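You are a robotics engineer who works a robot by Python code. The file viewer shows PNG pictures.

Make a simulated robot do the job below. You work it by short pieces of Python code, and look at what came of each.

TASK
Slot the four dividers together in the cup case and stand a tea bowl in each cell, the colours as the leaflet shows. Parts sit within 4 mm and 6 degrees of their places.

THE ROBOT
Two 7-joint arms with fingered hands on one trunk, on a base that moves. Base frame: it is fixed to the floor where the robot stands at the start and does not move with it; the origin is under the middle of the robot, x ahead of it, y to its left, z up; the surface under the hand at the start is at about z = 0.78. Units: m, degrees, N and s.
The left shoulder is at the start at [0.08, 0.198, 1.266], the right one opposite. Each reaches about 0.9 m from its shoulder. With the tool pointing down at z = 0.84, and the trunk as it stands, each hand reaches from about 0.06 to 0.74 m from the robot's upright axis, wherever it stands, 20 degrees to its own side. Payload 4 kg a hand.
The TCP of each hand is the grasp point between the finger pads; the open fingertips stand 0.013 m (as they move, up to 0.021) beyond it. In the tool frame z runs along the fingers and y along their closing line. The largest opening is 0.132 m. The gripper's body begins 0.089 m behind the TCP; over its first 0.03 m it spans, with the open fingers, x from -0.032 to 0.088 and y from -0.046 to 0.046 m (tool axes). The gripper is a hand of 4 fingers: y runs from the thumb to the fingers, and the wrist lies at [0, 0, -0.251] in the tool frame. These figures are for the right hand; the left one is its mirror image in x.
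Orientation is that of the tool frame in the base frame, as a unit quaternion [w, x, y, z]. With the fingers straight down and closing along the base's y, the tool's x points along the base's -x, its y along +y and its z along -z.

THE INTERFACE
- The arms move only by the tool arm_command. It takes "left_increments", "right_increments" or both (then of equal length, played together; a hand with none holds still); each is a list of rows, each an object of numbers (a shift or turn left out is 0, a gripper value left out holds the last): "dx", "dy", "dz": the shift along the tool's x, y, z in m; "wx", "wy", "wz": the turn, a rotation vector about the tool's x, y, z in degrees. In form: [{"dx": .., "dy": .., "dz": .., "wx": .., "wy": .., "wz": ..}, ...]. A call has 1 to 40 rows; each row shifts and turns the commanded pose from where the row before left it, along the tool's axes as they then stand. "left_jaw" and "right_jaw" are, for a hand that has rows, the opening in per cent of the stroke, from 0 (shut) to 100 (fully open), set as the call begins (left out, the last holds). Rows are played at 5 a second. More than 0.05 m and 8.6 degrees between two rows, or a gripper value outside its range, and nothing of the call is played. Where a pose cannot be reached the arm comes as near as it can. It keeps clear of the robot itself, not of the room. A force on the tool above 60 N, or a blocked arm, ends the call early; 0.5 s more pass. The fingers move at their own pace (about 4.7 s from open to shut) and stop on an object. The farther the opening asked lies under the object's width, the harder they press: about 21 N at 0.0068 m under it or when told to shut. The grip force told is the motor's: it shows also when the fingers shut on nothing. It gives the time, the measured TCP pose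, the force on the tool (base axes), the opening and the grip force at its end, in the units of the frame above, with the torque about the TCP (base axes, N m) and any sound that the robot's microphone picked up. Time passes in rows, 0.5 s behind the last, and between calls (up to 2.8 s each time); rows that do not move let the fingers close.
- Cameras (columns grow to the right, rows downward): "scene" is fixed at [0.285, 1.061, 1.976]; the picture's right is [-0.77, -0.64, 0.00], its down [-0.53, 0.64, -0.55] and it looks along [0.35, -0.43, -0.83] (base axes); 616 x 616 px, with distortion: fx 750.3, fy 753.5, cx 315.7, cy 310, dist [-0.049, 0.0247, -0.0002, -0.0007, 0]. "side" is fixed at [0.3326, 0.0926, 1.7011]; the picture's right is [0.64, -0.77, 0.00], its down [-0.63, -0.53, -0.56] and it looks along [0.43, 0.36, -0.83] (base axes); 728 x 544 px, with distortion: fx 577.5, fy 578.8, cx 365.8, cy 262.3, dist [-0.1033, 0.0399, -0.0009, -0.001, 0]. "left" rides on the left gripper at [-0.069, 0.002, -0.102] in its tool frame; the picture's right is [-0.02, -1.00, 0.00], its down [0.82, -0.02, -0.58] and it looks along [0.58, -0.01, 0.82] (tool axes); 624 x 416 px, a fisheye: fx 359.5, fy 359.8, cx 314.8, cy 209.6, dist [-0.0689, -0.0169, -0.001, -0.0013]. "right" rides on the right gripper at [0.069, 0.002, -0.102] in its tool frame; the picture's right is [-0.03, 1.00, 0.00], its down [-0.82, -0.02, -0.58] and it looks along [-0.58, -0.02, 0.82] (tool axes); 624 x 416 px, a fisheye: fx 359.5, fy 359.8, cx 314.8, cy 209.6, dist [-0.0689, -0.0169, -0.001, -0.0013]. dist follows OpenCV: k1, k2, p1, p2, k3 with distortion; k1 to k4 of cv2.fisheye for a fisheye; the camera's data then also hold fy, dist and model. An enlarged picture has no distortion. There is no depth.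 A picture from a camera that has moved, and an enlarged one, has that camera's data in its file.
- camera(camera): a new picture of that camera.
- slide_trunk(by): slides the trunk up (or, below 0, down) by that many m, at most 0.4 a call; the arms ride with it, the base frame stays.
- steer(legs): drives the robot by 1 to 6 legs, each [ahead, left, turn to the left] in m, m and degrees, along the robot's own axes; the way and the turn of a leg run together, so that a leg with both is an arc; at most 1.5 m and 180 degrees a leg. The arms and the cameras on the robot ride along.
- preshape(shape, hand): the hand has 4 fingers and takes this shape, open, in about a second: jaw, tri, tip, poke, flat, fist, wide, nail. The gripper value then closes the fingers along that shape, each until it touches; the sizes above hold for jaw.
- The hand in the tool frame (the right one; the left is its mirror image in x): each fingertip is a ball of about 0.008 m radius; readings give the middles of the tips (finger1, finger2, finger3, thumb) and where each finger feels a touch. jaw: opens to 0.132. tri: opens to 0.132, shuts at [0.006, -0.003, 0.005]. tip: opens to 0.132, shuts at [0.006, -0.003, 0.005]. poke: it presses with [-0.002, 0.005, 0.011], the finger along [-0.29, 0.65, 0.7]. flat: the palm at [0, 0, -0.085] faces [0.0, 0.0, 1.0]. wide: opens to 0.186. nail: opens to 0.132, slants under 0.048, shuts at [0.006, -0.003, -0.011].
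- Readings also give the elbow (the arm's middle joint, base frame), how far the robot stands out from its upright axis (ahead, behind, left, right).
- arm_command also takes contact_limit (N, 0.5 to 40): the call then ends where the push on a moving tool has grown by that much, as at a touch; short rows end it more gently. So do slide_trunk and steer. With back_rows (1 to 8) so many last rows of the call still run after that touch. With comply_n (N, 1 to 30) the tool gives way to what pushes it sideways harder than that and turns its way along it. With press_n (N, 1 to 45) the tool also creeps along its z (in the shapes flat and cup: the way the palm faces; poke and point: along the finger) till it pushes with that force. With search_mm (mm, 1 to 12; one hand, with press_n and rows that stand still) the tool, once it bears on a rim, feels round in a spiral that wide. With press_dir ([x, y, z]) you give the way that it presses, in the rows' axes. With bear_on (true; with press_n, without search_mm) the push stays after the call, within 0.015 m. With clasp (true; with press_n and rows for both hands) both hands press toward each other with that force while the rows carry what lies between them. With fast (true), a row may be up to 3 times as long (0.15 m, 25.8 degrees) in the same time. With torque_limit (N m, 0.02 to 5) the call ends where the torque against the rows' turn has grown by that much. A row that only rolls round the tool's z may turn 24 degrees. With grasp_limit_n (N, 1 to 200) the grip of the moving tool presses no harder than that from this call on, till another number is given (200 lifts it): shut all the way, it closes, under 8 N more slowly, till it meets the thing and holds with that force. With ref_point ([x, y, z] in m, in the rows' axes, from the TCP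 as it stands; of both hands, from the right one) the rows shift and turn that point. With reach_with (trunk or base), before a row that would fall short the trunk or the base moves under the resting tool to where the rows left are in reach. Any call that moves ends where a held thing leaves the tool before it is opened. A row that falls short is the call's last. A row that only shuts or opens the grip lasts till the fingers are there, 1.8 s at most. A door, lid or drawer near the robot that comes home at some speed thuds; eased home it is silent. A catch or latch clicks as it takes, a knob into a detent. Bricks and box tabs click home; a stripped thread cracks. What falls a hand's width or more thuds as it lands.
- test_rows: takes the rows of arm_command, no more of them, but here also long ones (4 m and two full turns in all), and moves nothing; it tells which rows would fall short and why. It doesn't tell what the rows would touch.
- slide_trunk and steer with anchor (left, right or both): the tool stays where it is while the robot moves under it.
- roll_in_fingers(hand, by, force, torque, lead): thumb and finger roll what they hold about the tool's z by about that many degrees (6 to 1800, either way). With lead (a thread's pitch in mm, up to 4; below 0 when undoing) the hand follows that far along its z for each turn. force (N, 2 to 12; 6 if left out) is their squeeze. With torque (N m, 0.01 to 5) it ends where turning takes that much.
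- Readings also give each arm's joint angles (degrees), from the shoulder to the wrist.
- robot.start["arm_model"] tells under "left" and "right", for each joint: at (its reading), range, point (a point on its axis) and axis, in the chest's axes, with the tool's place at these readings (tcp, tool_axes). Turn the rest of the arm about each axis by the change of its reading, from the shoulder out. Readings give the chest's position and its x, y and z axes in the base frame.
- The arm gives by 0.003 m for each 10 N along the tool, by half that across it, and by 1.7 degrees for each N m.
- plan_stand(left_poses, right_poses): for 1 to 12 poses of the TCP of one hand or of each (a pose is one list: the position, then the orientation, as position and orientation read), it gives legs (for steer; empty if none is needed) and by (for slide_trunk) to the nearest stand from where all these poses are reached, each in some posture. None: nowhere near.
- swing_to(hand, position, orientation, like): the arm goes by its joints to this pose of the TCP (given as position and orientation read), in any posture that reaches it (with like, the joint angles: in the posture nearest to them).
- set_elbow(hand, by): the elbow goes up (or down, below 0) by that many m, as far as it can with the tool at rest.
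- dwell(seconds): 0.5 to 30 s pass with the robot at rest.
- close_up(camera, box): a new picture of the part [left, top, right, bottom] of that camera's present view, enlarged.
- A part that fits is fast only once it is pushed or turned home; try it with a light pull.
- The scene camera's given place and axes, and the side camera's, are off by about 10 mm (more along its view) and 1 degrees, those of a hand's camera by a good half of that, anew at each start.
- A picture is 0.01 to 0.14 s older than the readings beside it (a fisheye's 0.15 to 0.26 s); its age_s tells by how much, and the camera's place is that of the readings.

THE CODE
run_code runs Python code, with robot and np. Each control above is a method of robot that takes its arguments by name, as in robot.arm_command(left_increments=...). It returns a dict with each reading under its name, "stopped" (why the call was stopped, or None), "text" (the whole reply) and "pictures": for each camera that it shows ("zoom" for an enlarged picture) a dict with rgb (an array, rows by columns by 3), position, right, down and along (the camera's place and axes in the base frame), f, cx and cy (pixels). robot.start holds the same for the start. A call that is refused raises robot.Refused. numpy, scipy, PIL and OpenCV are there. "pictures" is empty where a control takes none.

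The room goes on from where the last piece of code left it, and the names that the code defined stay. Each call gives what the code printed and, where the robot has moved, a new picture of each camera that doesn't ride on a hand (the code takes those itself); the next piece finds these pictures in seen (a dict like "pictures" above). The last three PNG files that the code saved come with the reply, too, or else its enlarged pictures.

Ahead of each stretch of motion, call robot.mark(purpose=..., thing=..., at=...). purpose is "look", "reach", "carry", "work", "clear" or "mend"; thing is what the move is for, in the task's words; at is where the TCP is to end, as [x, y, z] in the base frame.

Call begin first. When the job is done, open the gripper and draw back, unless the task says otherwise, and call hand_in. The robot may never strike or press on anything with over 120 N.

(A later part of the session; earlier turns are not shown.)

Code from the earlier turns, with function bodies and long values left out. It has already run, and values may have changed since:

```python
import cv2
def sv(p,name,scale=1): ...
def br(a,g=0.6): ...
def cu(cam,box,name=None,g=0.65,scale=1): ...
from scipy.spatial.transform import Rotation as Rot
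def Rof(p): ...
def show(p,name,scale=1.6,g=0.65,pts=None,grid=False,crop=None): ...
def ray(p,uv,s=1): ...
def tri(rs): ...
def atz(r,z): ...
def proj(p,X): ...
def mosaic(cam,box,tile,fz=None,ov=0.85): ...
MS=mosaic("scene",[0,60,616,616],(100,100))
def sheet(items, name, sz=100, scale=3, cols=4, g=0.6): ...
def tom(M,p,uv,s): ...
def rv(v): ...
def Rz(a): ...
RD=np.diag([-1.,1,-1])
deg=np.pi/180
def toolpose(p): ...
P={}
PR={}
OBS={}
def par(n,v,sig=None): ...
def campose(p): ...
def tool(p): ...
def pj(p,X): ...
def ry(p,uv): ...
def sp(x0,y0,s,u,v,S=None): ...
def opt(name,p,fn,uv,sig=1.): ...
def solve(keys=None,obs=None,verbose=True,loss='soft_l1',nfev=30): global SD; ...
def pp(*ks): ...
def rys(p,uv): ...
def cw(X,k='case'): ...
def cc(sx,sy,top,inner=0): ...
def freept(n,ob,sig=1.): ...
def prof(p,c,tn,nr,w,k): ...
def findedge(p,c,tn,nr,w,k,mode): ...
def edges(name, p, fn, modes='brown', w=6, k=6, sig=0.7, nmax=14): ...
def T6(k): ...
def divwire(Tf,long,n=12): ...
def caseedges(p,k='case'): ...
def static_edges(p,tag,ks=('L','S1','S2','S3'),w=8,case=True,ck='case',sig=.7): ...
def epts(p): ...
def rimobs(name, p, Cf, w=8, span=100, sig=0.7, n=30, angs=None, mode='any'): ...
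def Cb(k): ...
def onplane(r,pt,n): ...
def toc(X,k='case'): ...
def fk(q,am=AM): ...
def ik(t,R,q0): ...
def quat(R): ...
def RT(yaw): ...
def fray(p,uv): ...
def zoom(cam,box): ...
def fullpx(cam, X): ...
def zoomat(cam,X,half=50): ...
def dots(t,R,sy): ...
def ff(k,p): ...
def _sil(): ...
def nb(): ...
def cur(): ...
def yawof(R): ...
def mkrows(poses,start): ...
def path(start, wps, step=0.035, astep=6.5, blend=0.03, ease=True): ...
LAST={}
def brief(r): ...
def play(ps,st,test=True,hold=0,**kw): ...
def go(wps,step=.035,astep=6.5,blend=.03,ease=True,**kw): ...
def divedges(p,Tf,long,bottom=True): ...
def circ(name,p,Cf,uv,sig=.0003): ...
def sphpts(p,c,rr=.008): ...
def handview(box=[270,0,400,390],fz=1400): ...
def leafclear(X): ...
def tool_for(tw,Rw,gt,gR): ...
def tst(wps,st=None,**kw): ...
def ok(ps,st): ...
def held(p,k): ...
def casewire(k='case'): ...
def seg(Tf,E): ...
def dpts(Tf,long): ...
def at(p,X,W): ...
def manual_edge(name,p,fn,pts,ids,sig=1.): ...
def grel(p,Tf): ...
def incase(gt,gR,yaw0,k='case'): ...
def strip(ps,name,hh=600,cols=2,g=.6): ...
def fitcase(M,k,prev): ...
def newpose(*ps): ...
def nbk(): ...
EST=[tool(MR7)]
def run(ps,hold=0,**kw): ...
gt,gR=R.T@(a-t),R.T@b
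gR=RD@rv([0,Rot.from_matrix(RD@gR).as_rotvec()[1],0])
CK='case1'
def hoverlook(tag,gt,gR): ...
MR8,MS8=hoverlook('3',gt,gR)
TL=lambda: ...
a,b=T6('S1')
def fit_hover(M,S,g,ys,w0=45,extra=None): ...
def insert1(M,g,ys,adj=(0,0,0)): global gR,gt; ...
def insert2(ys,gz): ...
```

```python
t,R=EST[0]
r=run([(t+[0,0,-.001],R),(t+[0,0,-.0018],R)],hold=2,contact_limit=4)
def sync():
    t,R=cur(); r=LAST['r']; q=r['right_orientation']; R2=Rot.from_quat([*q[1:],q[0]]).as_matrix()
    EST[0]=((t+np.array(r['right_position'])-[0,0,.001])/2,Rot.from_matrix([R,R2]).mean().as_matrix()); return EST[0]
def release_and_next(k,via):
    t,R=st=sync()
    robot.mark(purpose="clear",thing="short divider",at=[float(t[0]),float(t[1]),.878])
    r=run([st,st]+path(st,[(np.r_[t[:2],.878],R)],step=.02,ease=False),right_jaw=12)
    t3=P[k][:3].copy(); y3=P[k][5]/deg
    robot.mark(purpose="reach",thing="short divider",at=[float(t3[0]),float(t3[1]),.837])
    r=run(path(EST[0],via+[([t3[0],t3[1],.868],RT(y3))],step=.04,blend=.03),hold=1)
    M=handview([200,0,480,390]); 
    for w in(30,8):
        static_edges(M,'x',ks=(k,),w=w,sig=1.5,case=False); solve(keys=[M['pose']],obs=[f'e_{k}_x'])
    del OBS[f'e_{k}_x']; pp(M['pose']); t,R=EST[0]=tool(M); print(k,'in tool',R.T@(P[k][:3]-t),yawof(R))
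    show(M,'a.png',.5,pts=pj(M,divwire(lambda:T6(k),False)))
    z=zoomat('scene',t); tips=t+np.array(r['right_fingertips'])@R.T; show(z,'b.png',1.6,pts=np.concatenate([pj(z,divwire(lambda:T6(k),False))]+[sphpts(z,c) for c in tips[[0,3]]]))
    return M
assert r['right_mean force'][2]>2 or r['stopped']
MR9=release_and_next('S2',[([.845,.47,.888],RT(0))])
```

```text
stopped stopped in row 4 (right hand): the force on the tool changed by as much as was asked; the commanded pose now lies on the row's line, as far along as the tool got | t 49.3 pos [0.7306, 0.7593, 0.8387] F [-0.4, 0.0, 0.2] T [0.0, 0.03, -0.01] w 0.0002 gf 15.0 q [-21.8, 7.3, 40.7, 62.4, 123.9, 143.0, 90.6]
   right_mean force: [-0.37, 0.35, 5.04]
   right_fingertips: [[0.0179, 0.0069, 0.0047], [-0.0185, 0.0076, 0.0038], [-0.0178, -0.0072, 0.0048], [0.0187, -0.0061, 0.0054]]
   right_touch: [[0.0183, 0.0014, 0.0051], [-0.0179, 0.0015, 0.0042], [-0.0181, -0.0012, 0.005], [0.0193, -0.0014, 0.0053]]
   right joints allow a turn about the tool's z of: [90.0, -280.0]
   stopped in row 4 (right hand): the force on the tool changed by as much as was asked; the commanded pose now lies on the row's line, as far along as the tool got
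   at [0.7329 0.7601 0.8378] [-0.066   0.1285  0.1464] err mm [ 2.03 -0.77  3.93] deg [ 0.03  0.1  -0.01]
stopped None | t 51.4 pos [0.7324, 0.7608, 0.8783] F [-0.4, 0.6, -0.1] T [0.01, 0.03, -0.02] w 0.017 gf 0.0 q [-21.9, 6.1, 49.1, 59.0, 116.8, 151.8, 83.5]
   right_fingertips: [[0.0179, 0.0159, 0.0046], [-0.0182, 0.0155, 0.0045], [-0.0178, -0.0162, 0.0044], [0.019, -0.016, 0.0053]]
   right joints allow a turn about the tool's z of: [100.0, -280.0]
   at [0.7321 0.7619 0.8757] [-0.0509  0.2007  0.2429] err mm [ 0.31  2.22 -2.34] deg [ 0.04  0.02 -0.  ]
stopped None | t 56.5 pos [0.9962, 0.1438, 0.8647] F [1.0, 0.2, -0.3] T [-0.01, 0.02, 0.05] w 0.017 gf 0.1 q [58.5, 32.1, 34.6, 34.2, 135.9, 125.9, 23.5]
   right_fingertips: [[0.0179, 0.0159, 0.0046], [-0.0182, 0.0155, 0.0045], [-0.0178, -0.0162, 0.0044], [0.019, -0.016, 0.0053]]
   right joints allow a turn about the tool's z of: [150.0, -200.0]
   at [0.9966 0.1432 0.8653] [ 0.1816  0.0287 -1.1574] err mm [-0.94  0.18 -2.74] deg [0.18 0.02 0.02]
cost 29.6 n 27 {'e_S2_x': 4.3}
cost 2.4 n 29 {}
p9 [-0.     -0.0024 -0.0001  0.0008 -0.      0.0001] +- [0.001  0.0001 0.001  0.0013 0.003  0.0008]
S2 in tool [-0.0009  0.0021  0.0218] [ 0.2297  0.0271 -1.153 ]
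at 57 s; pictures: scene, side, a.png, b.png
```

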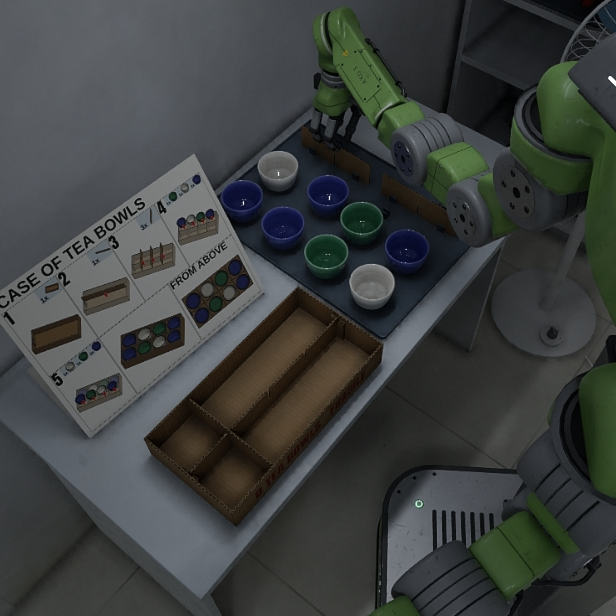

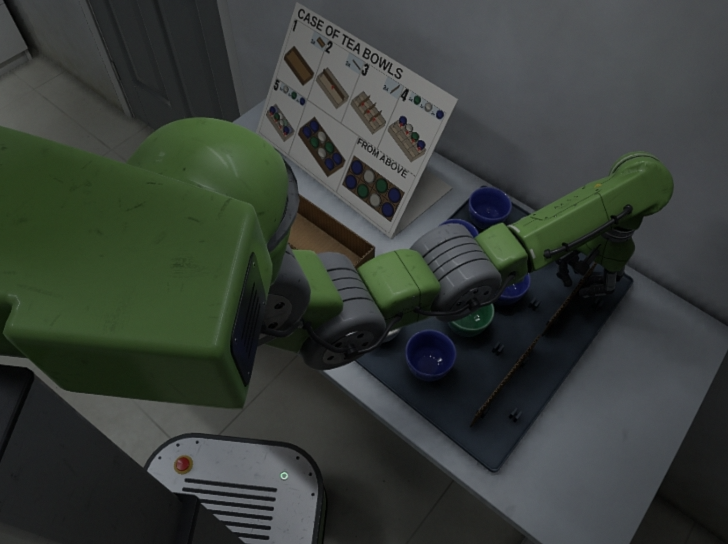

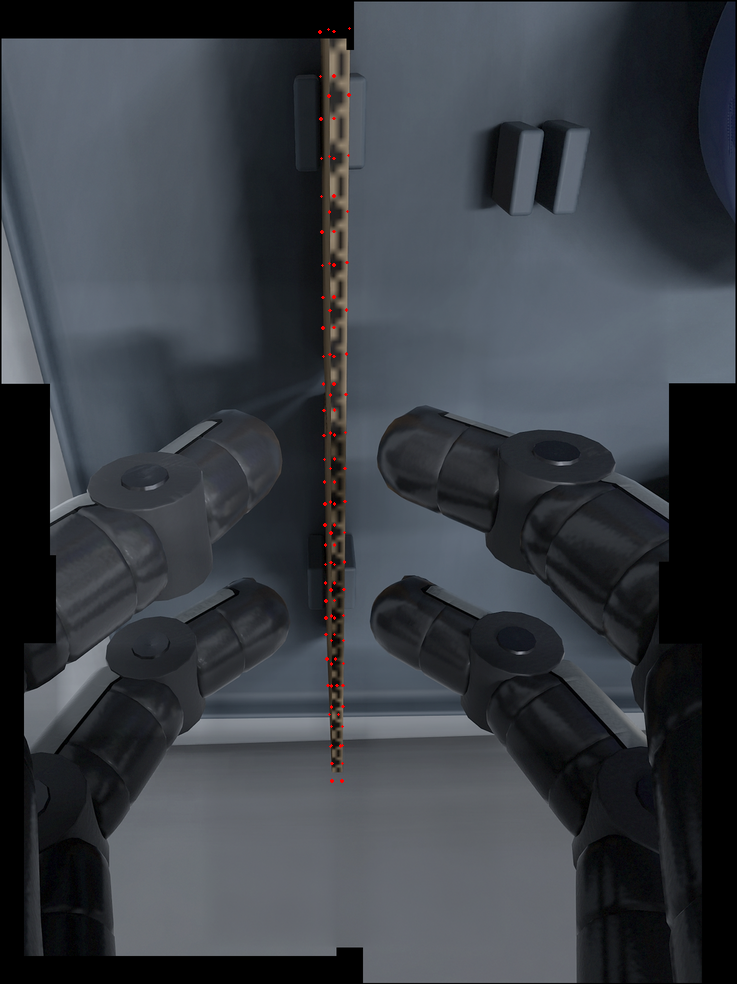

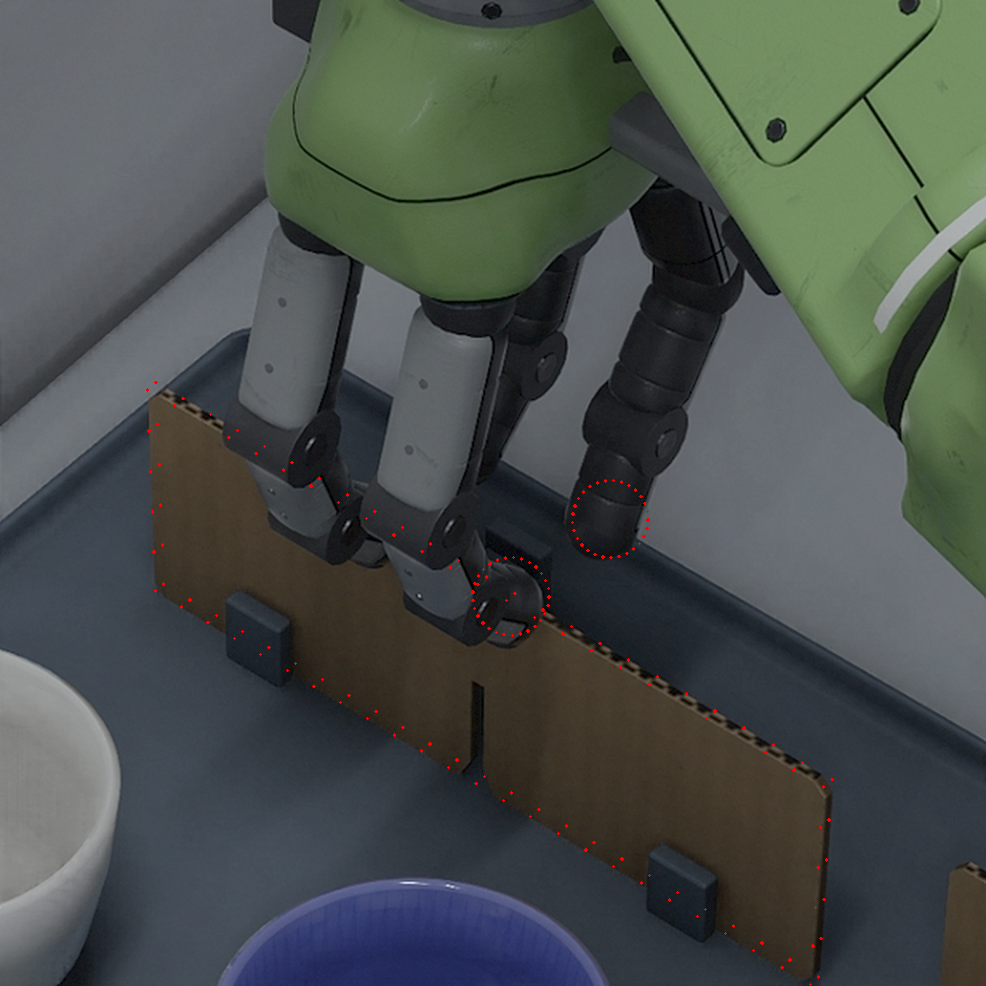

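```python
MS9=mosaic("scene",[140,280,390,530],(100,100)); fitcase(MS9,'case2',CK); CK='case2'
def TS(ys): return lambda:(cw([0,ys,.063],CK)[0],Rz(P[CK][3]))
show(MS9,'c.png',1.4,crop=[0,650,950,1530],pts=pj(MS9,np.r_[divwire(TS(.096),False),divwire(TL,True)]))
def pick_and_carry(k,ys,via,tag):
    global gt,gR
    a,b=T6(k); R=RT(P[k][5]/deg); t=a+[0,-.0004,-.007]
    r=run(path(EST[0],[(t,R)],step=.009),hold=1)
    r=run([],hold=3,right_jaw=0,grasp_limit_n=15,test=False)
    assert len(r.get('right_touch',[]))==4
    gt,gR=R.T@(a-t),RD@rv([-.009,0,-.005])
    st=EST[0]; ps=path(st,[(t+[0,0,.021],R)],step=.007,ease=False)
    goal=tool_for(cw([0,ys,.0656+.06+.009],CK)[0],Rz(P[CK][3]),gt,gR)
    ps+=path(ps[-1],[(t+[0,0,.077],R)]+[(v,R) for v in via]+[goal],step=.035,blend=.015)
    cl=min(leafclear(divwire(lambda:(a+b@gt,b@gR),False)) for a,b in ps); print(len(ps),cl); assert cl>.03
    robot.mark(purpose="carry",thing="short divider",at=[float(goal[0][0]),float(goal[0][1]),.835])
    r=run(ps,hold=1)
    return hoverlook(tag,gt,gR)
EST[0]=(EST[0][0]+[.0007,0,-.001],EST[0][1])
MR10,MS10=pick_and_carry('S2',0,[[.825,.37,.911],[.79,.49,.909]],'2')
fit_hover(MR10,MS10,'g2',0.)
show(MR10,'b.png',.5,pts=pj(MR10,np.r_[casewire(CK),divwire(TL,True),divwire(TS(.096),False)]))
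```

```text
case2 [ 0.7287  0.6654  0.7792 -0.0042] moved mm [ 0.5086 -0.7576 -0.0005 -1.4554] rms 0.6668197347899664 71
stopped None | t 57.8 pos [0.9974, 0.1453, 0.8392] F [0.3, -0.5, 0.4] T [-0.01, -0.01, -0.02] w 0.017 gf 0.0 q [58.2, 32.8, 30.2, 34.7, 138.8, 120.9, 26.7]
   right_fingertips: [[0.0179, 0.0159, 0.0046], [-0.0182, 0.0155, 0.0045], [-0.0178, -0.0162, 0.0044], [0.019, -0.016, 0.0053]]
   right joints allow a turn about the tool's z of: [150.0, -200.0]
   at [0.9971 0.1456 0.8376] [ 0.2358 -0.0518 -1.1697] err mm [-0.39  2.96  1.2 ] deg [ 0.23 -0.06  0.01]
stopped None | t 59.4 pos [0.9973, 0.1451, 0.8394] F [-0.2, 0.0, 0.3] T [-0.04, 0.0, 0.0] w 0.0008 gf 15.1 q [58.2, 32.8, 30.3, 34.7, 138.8, 120.9, 26.7]
   right_mean force: [-0.09, -0.05, 0.21]
   right_fingertips: [[0.0184, 0.0058, 0.0055], [-0.018, 0.0062, 0.0037], [-0.0177, -0.0072, 0.0043], [0.0191, -0.0073, 0.0038]]
   right_touch: [[0.0176, 0.0008, 0.0048], [-0.0183, 0.0007, 0.0041], [-0.018, -0.002, 0.0051], [0.0191, -0.0018, 0.0046]]
   right joints allow a turn about the tool's z of: [150.0, -200.0]
23 0.03860721065276155
stopped None | t 65.1 pos [0.7298, 0.6663, 0.9078] F [-0.8, 0.7, -0.8] T [-0.01, -0.02, 0.03] w 0.0008 gf 15.4 q [-14.7, -17.8, 72.0, 64.4, 105.7, 164.3, 65.2]
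   right_fingertips: [[0.0184, 0.0058, 0.0055], [-0.018, 0.0062, 0.0037], [-0.0177, -0.0072, 0.0043], [0.0191, -0.0073, 0.0038]]
   right_touch: [[0.0174, 0.0009, 0.0041], [-0.0187, 0.001, 0.0049], [-0.0181, -0.0017, 0.0049], [0.0182, -0.0023, 0.0043]]
   right joints allow a turn about the tool's z of: [100.0, -250.0]
   at [0.7285 0.6682 0.9073] [ 0.3877 -0.0627  0.2781] err mm [-0.17  3.21  0.45] deg [-0.13 -0.06  0.23]
cost 15.8 n 71 {'t_c': 1.4}
[8, 15, 2, 4, 3, 13, 5, 9]
p10 [-0.0005 -0.0007  0.0008  0.0031  0.0007  0.0058] +- [0.0003 0.0005 0.0005 0.0022 0.0027 0.0018]
g2 [-0.0006  0.0006 -0.0082 -0.006   0.0138 -0.0083] +- [0.0005 0.0001 0.0012 0.0024 0.0065 0.0016]
top centre [ -0.1307   2.6958 137.0347] rot [0.2165 0.7668 0.3784] 
 bottom [array([-94.6,   2.3,  78.3]), array([-0.9,  2.9, 77. ]), array([92.7,  3.5, 75.8])]
at 65 s; pictures: scene, side, c.png, a.png, b.png
```

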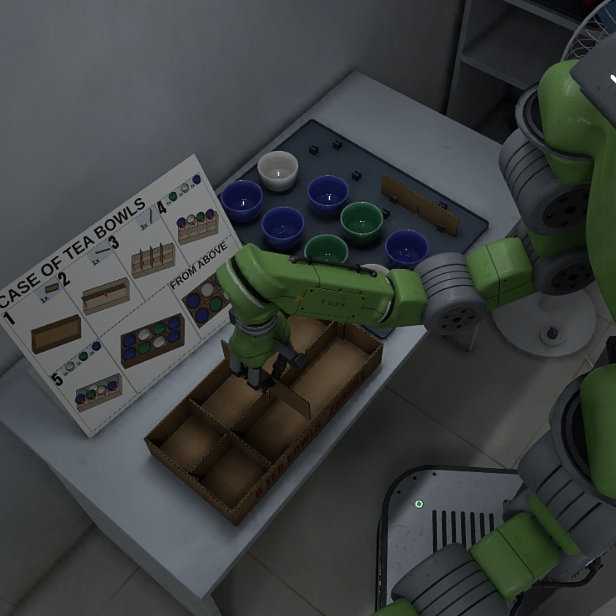

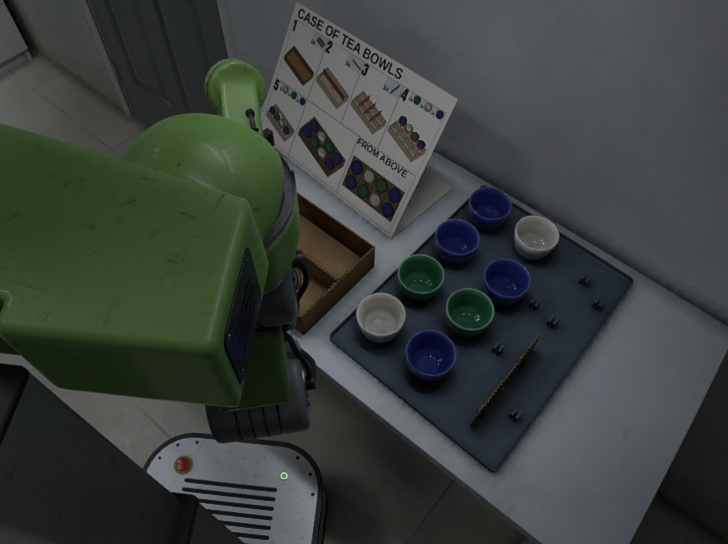

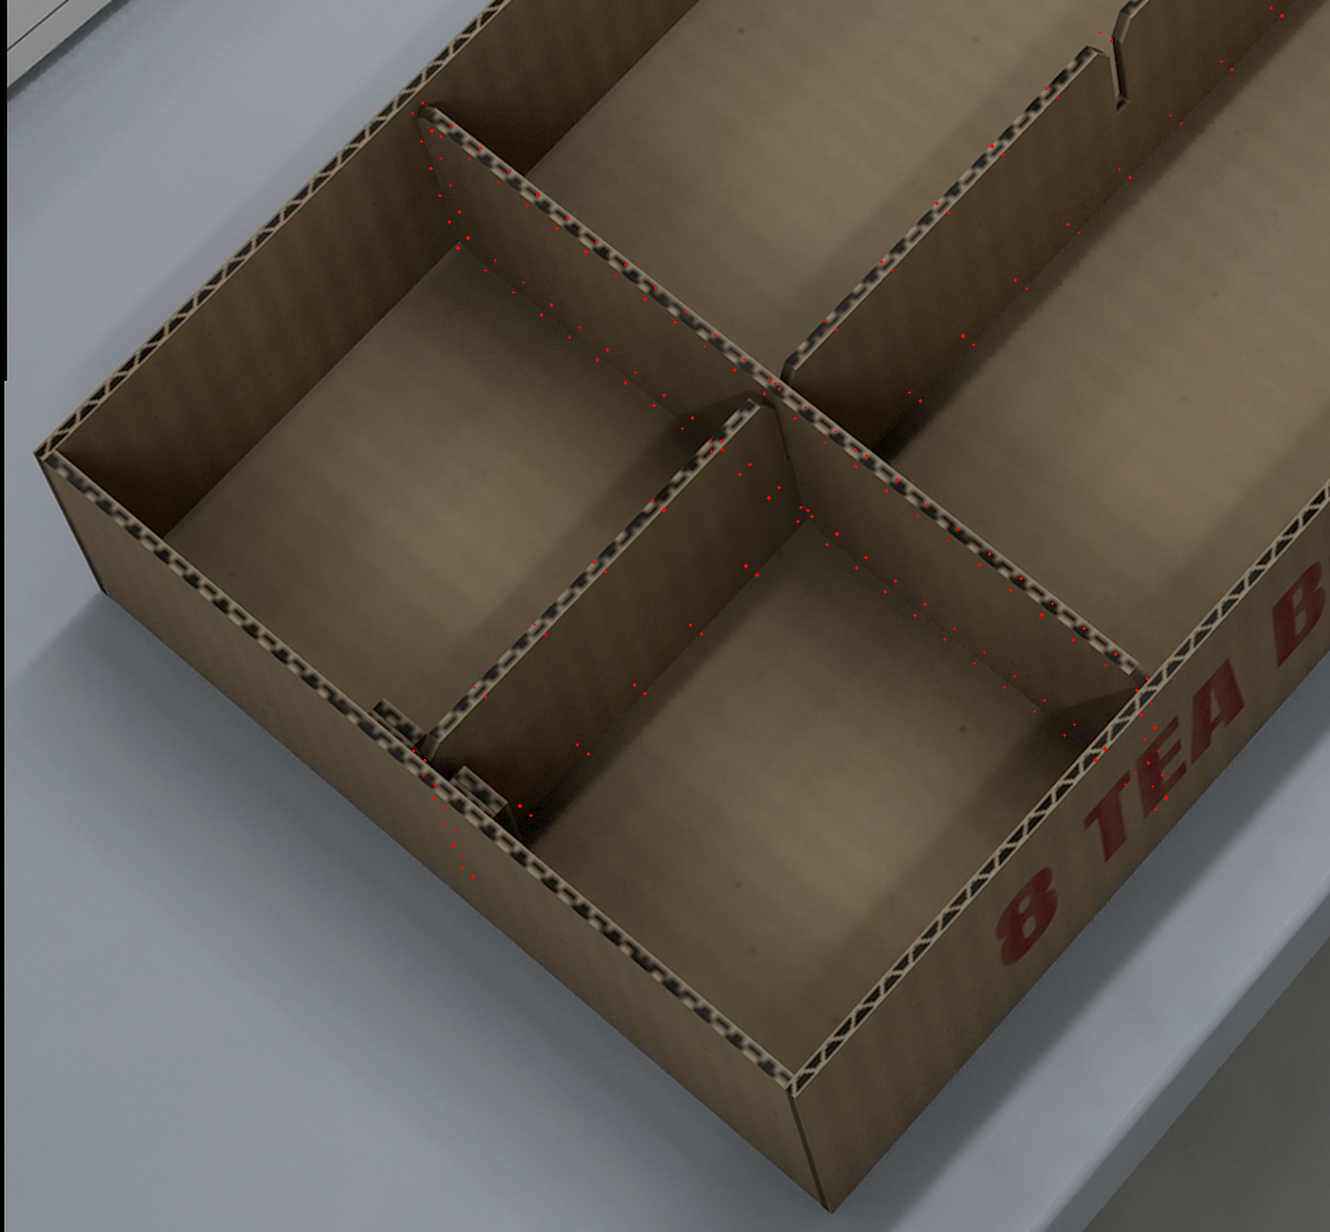

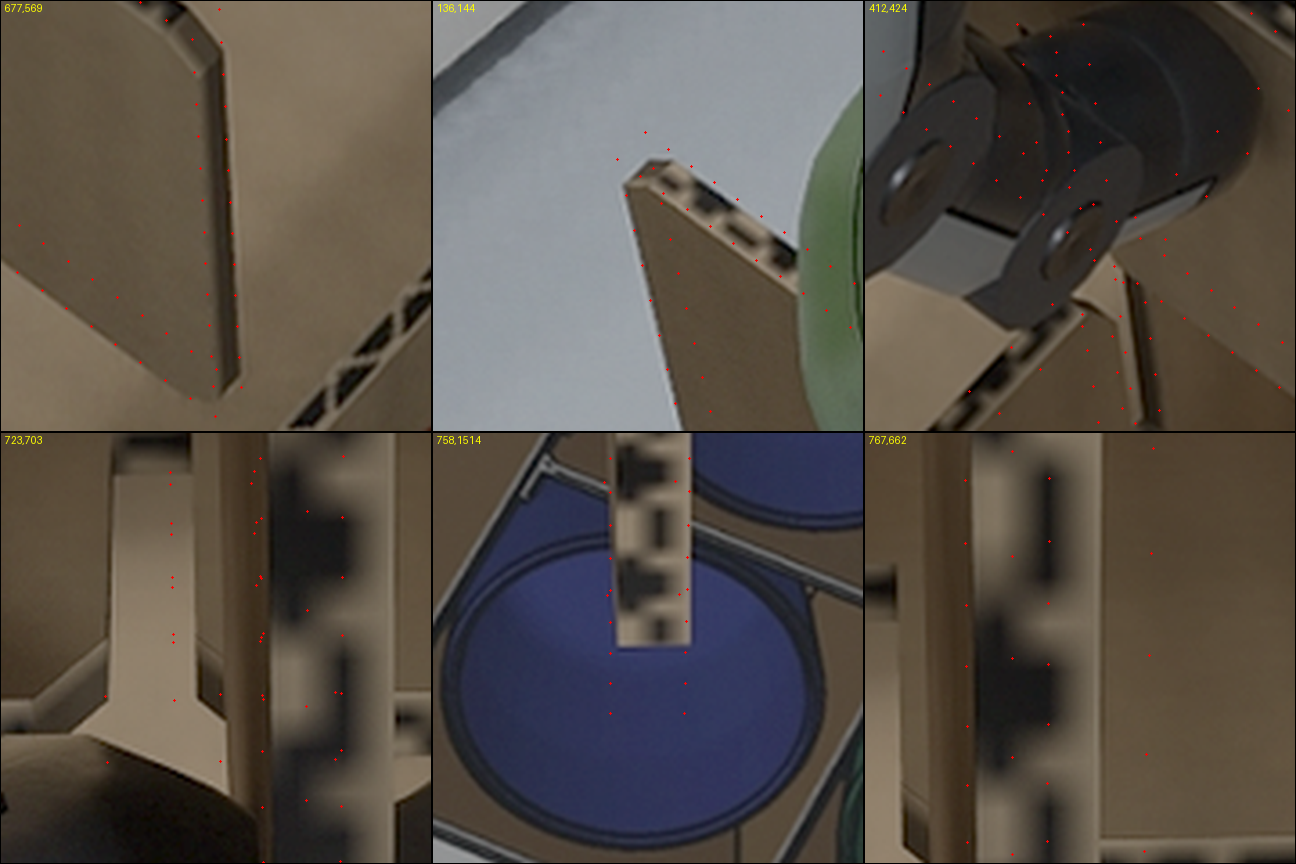

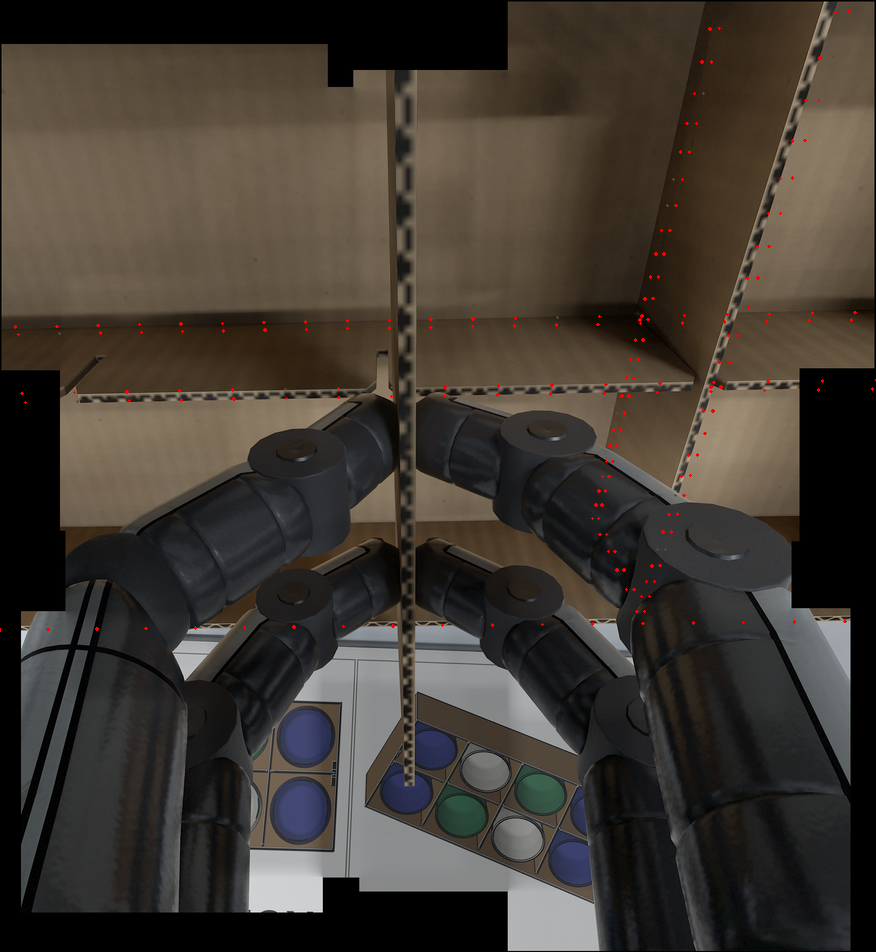

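```python
def mk_extra(M,g,ys,slot,near,far):
    def extra():
        Tf=held(M,g); h=.0015; l=P['dd'][1]/2
        sl=[(i,q) for i,q in enumerate(slot) if q is not None]
        manual_edge('t_ms',M,seg(TL,[[[ys+s*.0019,0,-.007],[ys+s*.0019,0,-.03]] for s in(-1,1)]),[q for i,q in sl],[i for i,q in sl],.4)
        manual_edge('t_mn',M,seg(Tf,[[[-.05,-h,-.06],[.09,-h,-.06]],[[-.05,-h,0],[.09,-h,0]],[[-.05,h,0],[.09,h,0]]]),near,[0,1,2],.5)
        opt('t_mf',M,lambda:Tf()[0]+np.array([[l-.0022,-h,0],[l-.0022,h,0]])@Tf()[1].T,far,np.array([.5,2]))
        solve(keys=[M['pose'],g],obs=[o for o in OBS if o.startswith('t_')],verbose=False,loss='linear')
    return extra
ex=mk_extra(MR10,'g2',0.,[sp(723,703,3.6,111,168),sp(723,703,3.6,195,168)],[sp(767,662,3.6,x,216) for x in(58,110,237)],[sp(758,1514,3.6,186,215),sp(758,1514,3.6,259,213)])
fit_hover(MR10,MS10,'g2',0.,w0=15,extra=ex)
```

```text
cost 59.1 n 94 {'t_c': 2.1, 't_mn': 1.6, 't_se': 2.0, 't_sf': 1.5}
[7, 17, 11, 4, 7, 13, 5, 9]
p10 [-0.001   0.0024  0.0054 -0.      0.026  -0.0039] +- [0.0003 0.0002 0.0009 0.0021 0.0058 0.0011]
g2 [ 0.001  -0.     -0.0068 -0.0206  0.0042  0.0001] +- [0.0004 0.     0.0007 0.0011 0.0082 0.0006]
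top centre [ -1.9927   5.1876 140.2728] rot [-0.7941  1.666   0.3102] 
 bottom [array([-97.3,   3.9,  83. ]), array([-3.7,  4.4, 80.3]), array([89.9,  4.8, 77.6])]
at 65 s; pictures: a.png
```

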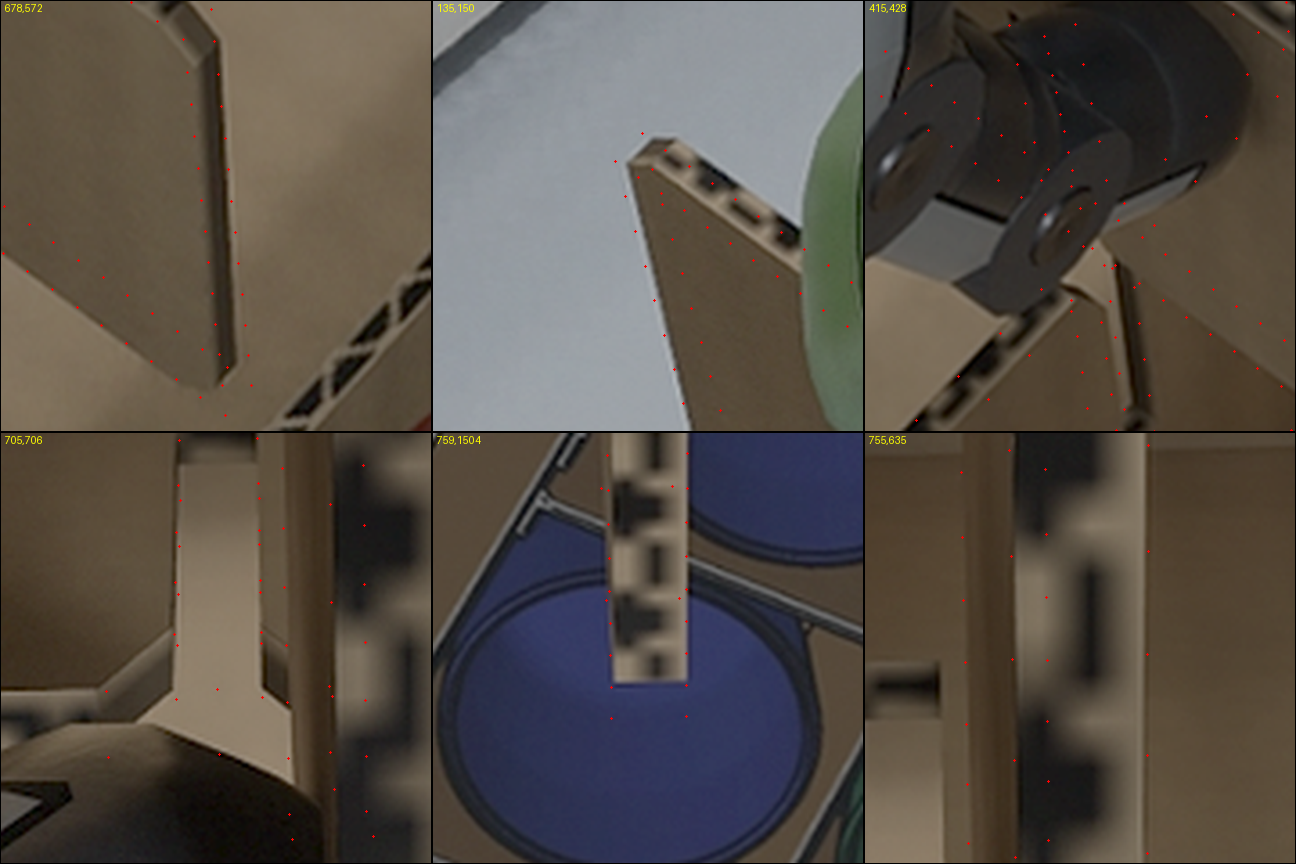

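```python
MR11,MS11=hoverlook('2b',gt,gR)
print(toolpose(MR10)[0],toolpose(MR11)[0],yawof(toolpose(MR11)[1]))
def shift(A,B,box):
    a=cv2.cvtColor(A['rgb'],cv2.COLOR_RGB2GRAY).astype('f4')[box[1]:box[3],box[0]:box[2]]; b=cv2.cvtColor(B['rgb'],cv2.COLOR_RGB2GRAY).astype('f4')[box[1]:box[3],box[0]:box[2]]
    return cv2.phaseCorrelate(a,b,cv2.createHanningWindow(a.shape[::-1],cv2.CV_32F))
print(shift(MR10,MR11,[100,650,356,906]),shift(MS10,MS11,[600,500,856,756]))
print(LAST['r']['chest position'],LAST['r']['chest axes'],LAST['r']['right_orientation'])
t,R=toolpose(MR11)
show(MS11,'a.png',1.4,pts=np.r_[pj(MS11,dpts(TL,True)),sphpts(MS11,t+R@[.0184,.0058,.005])])
```

```text
[0.7285 0.6682 0.9073] [0.7285 0.6682 0.9073] [ 0.3877 -0.0627  0.2781]
((-0.01843410371438381, 0.007156783509017828), 1.0043454918195494) ((0.02479904538030553, -0.004249180956520604), 0.9806659484747797)
[0.2984, 0.4827, 1.2754] [[0.8172, 0.5763, -0.0019], [-0.5763, 0.8172, -0.0009], [0.0011, 0.0019, 1.0]] [0.001, -0.001, 1.0, 0.004]
at 65 s; pictures: a.png
```

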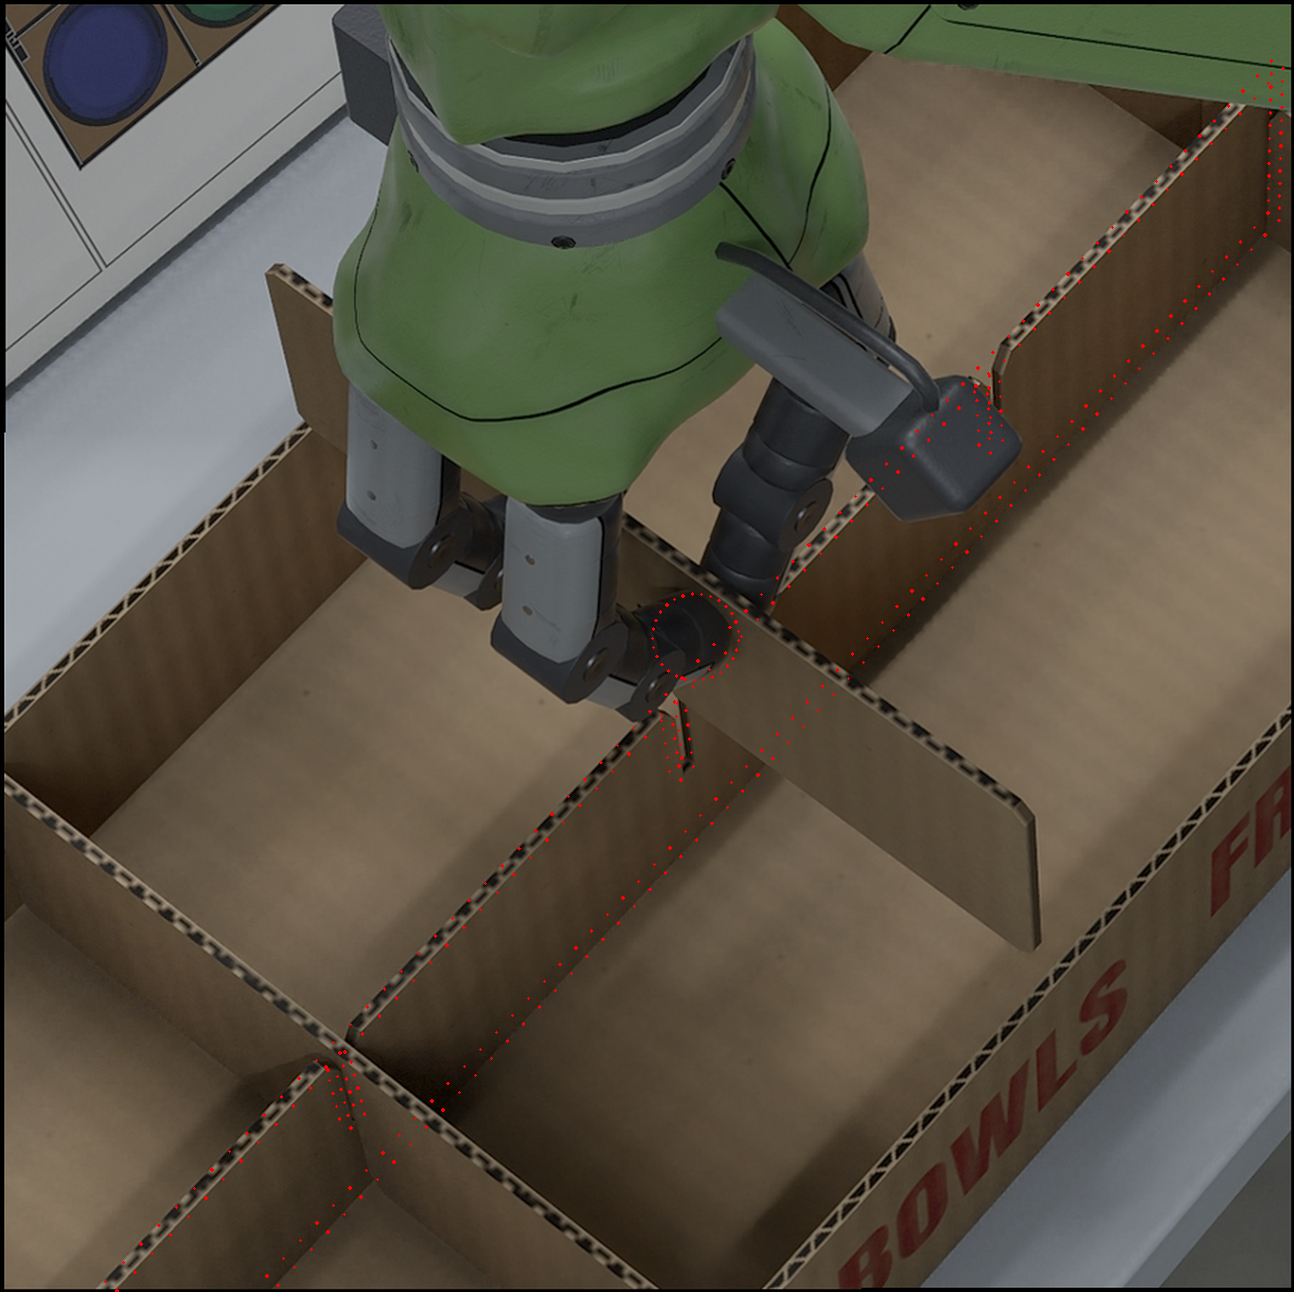

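```python
r=robot.dwell(seconds=0.6); LAST['r']=r; brief(r)
MR11,MS11=hoverlook('2b',gt,gR)
print(toolpose(MR11)[0],yawof(toolpose(MR11)[1]))
print(shift(MR10,MR11,[100,650,356,906]),shift(MS10,MS11,[600,500,856,756]))
W=dpts(TL,True); t_,R_=TL()
sheet([at(MS9,t_+R_@[u,0,-.02],W) for u in(0,-.096)]+[at(MR11,t_+R_@[u,0,-.02],W) for u in(0,-.096)],'a.png',sz=100,scale=5,cols=2)
```

```text
stopped None | t 65.7 pos [0.7297, 0.6663, 0.9078] F [-0.2, -0.6, -1.3] T [-0.02, 0.02, -0.03] w 0.0008 gf 15.1 q [-14.7, -17.8, 72.0, 64.3, 105.7, 164.3, 65.2]
   right_mean force: [0.31, -0.22, -0.34]
   right_fingertips: [[0.0184, 0.0058, 0.0055], [-0.018, 0.0062, 0.0037], [-0.0177, -0.0072, 0.0043], [0.0191, -0.0073, 0.0038]]
   right_touch: [[0.0179, 0.0008, 0.0045], [-0.0188, 0.001, 0.0036], [-0.0179, -0.0023, 0.0048], [0.0186, -0.0019, 0.0042]]
[0.7283 0.6682 0.9073] [ 0.3724 -0.0672  0.2989]
((5.960065420471608, -6.951592147006494), 0.9324547369033098) ((0.17034042302525165, 0.24258763251495452), 0.9881734545342624)
at 66 s; pictures: scene, side, a.png
```

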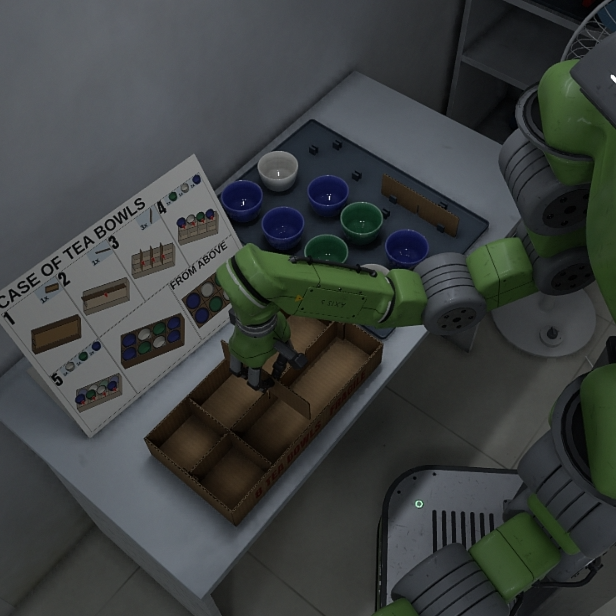

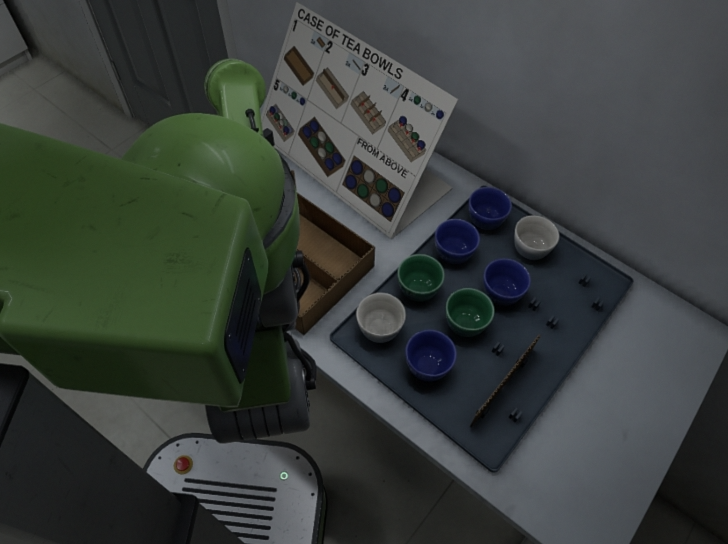

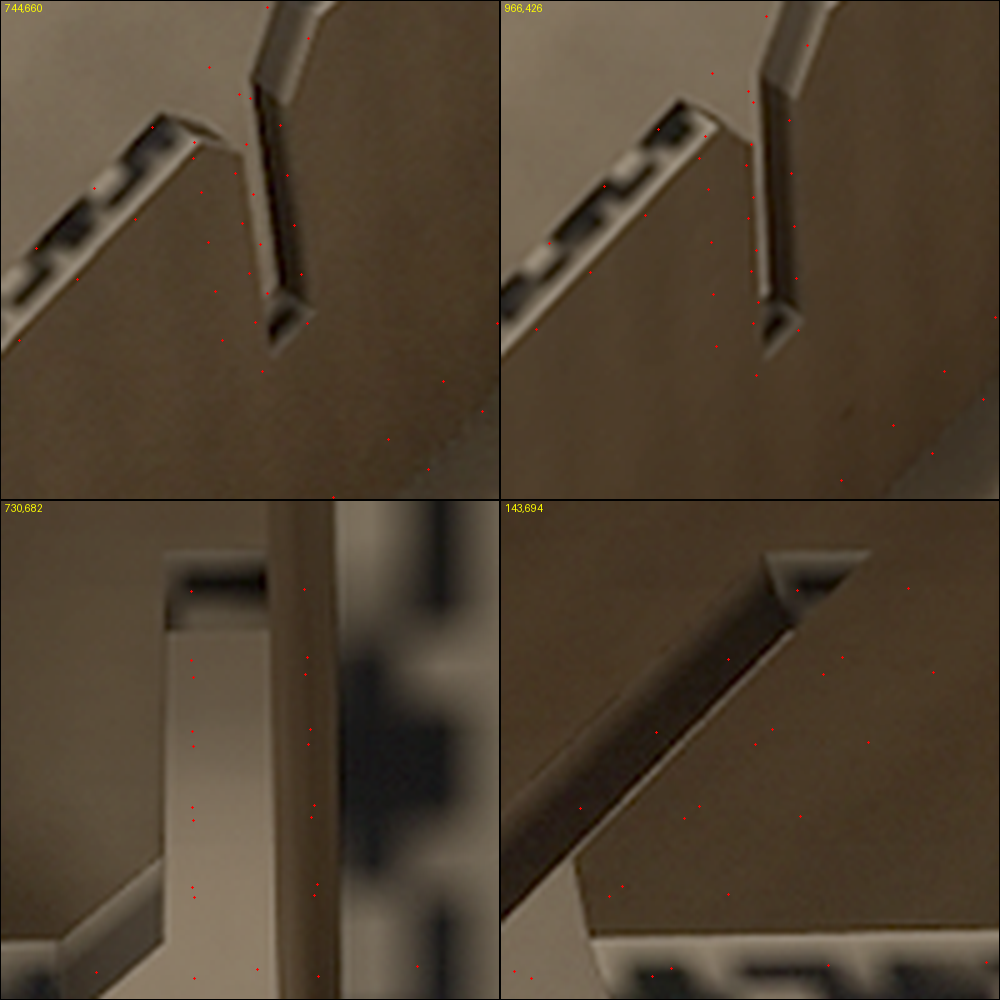

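```python
par('Loff',[0,0,0.],[.001,.001,.01])
TL=lambda:(cw([P['Loff'][0],P['Loff'][1],.063],CK)[0],Rz(P[CK][3]+np.pi/2)@rv([P['Loff'][2],0,0]))
def fitL(S):
    h=.0015
    for w in(4,3):
        edges('t_1',S,seg(TL,[[[u+.01,v*h,0],[u+.086,v*h,0],[u+.05,0,0]] for u in(-.192,-.096,0,.096) for v in(1,)]),'-',w=w,k=10,nmax=6)
        edges('t_2',S,seg(TL,[[[u-.0019,-h,-.009],[u-.0019,-h,-.024],[u-.02,-h,-.015]] for u in FREE]),'+',w=w+1,k=4,nmax=6)
        solve(keys=['Loff'],obs=['t_1','t_2'])
    del OBS['t_1'],OBS['t_2']; pp('Loff')
FREE=[0,-.096]; fitL(MS9)
MR11['pose']; 
def ex2():
    mk_extra(MR11,'g2b',0.,[sp(730,682,5,165,270),sp(730,682,5,272,270)],[sp(767,662,3.6,x,216) for x in(58,110,237)],[sp(758,1514,3.6,186,215),sp(758,1514,3.6,259,213)])()
    opt('t_s2',MR11,lambda:TL()[0]+np.array([[-.096-.0019,.0015,-.031],[-.096+.0019,.0015,-.031],[-.0019,.0015,-.031]])@TL()[1].T,[sp(143,694,5,264,553),sp(143,694,5,372,551),sp(730,682,5,166,52)],1.5)
    del OBS['t_ms']
    manual_edge('t_ms',MR11,seg(TL,[[[-.0019,0,-.007],[-.0019,0,-.03]]]),[sp(730,682,5,165,270)],[0],.4)
fit_hover(MR11,MS11,'g2b',0.,w0=15,extra=ex2)
```

```text
cost 1.4 n 31 {}
cost 1.3 n 31 {}
Loff [ 0.0004 -0.0013  0.0021] +- [0.     0.0002 0.0099]
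cost 205.9 n 82 {'t_c': 1.7, 't_mn': 1.4, 't_s2': 36.4}
[7, 4, 9, 2, 7, 13, 5, 9]
p12 [ 0.     -0.0006 -0.      0.003  -0.0053 -0.0005] +- [0.0004 0.0002 0.0004 0.0018 0.0035 0.0009]
g2b [-0.0007  0.     -0.0056 -0.0206  0.0037  0.0008] +- [0.0004 0.     0.0004 0.0011 0.0049 0.0005]
top centre [  0.2802   2.2507 133.6219] rot [-0.6345 -0.165   0.5559] 
 bottom [array([-93.2,   0.7,  73.4]), array([ 0.5,  1.6, 73.6]), array([94.1,  2.5, 73.9])]
at 66 s; pictures: a.png
```

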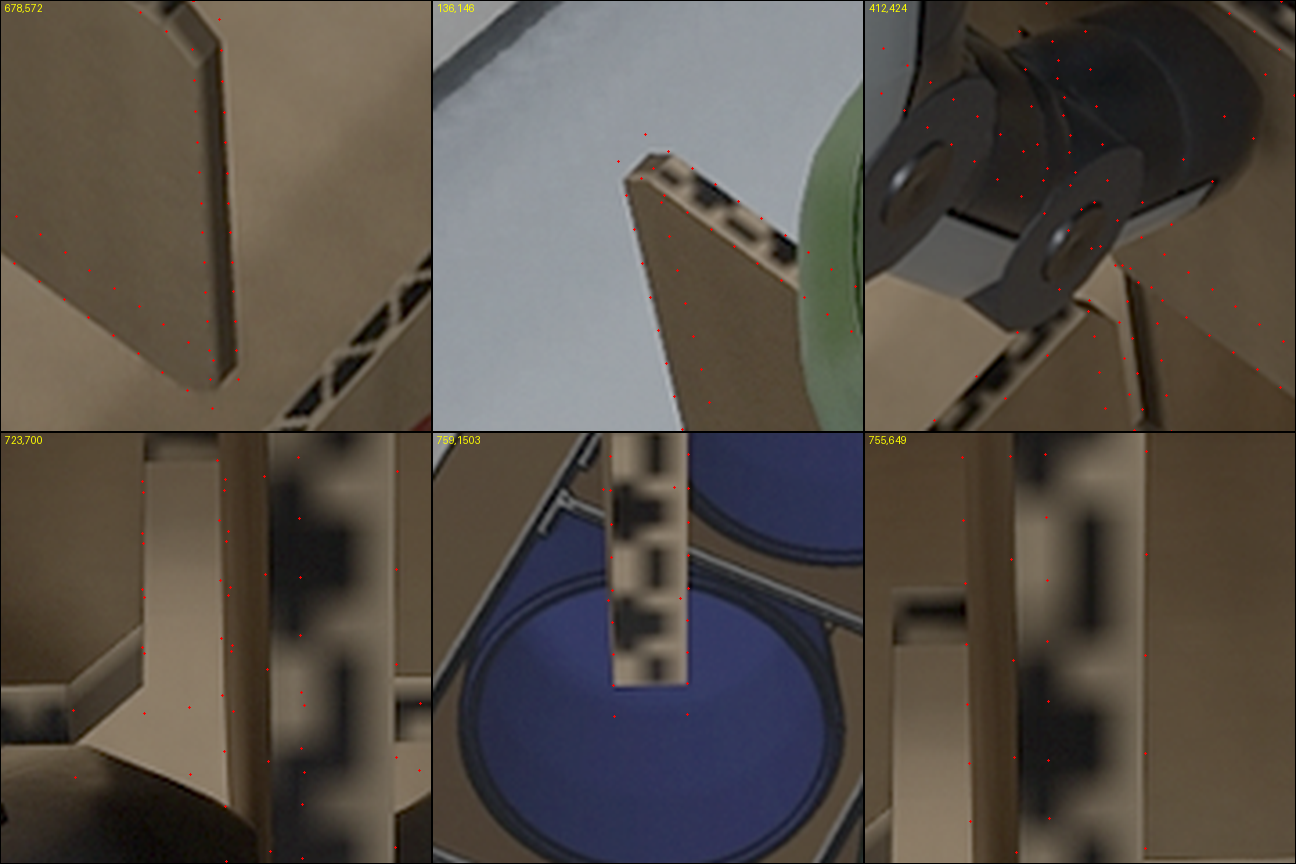

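```python
def ex3():
    ex2(); opt('t_s2',MR11,lambda:TL()[0]+np.array([[-.096-.0019,.0015,-.031],[-.096+.0019,.0015,-.031],[-.0019,.0015,-.031]])@TL()[1].T,[sp(143,694,5,264,53),sp(143,694,5,372,51),sp(730,682,5,166,52)],1.5)
fit_hover(MR11,MS11,'g2b',0.,w0=15,extra=ex3)
def insert1(M,g,ys):
    global gt,gR
    EST[0]=st=tool(M); a,b=held(M,g)(); gt,gR=st[1].T@(a-st[0]),st[1].T@b
    z=toc(a,CK)[2]; x0,y0=P['Loff'][0]*.6,ys+P['Loff'][1]*.85
    g1=tool_for(cw([x0,y0,max(z-.005,.129)],CK)[0],Rz(P[CK][3]),gt,gR); g2=tool_for(cw([x0,y0,.105],CK)[0],Rz(P[CK][3]),gt,gR)
    ps=path(st,[g1],step=.003,ease=False)+path(g1,[g2],step=.0048,ease=False)
    r=run(ps,hold=2,contact_limit=3)
    strip([zoomat('scene',cw([-.03,ys,.07],CK)[0],60),zoom('right',[280,260,390,370])],'b.png')
    return r
r=insert1(MR11,'g2b',0.)
```

```text
cost 15.7 n 99 {'t_mn': 1.5}
[8, 16, 12, 2, 8, 13, 5, 9]
p12 [ 0.0016 -0.0006 -0.0004  0.0022  0.0006  0.0002] +- [0.0002 0.0001 0.0003 0.0015 0.0021 0.0009]
g2b [ 0.001   0.     -0.0058 -0.0206 -0.0032  0.0004] +- [0.0002 0.     0.0003 0.001  0.0037 0.0005]
top centre [  0.2706   2.2623 133.5444] rot [-0.6809 -0.2218  0.5666] 
 bottom [array([-93.1,   0.6,  73.2]), array([ 0.5,  1.6, 73.5]), array([94.1,  2.5, 73.9])]
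stopped None | t 67.7 pos [0.7284, 0.6644, 0.8796] F [0.0, 0.2, -0.3] T [-0.01, 0.0, 0.02] w 0.0005 gf 14.9 q [-14.3, -19.8, 69.7, 64.8, 118.6, 150.6, 78.0]
   right_mean force: [0.06, -0.12, -0.05]
   right_fingertips: [[0.0184, 0.0058, 0.0055], [-0.0185, 0.0058, 0.0052], [-0.0177, -0.0072, 0.0043], [0.0191, -0.0073, 0.0038]]
   right_touch: [[0.0178, 0.0006, 0.0039], [-0.0178, 0.0003, 0.0041], [-0.0183, -0.0017, 0.0046], [0.0189, -0.0016, 0.0041]]
   right joints allow a turn about the tool's z of: [100.0, -260.0]
   at [0.7289 0.666  0.879 ] [ 1.2184  0.0789 -0.6233] err mm [-1.03  1.64  0.62] deg [ 0.04 -0.11 -0.37]
at 68 s; pictures: scene, side, a.png, b.png
```

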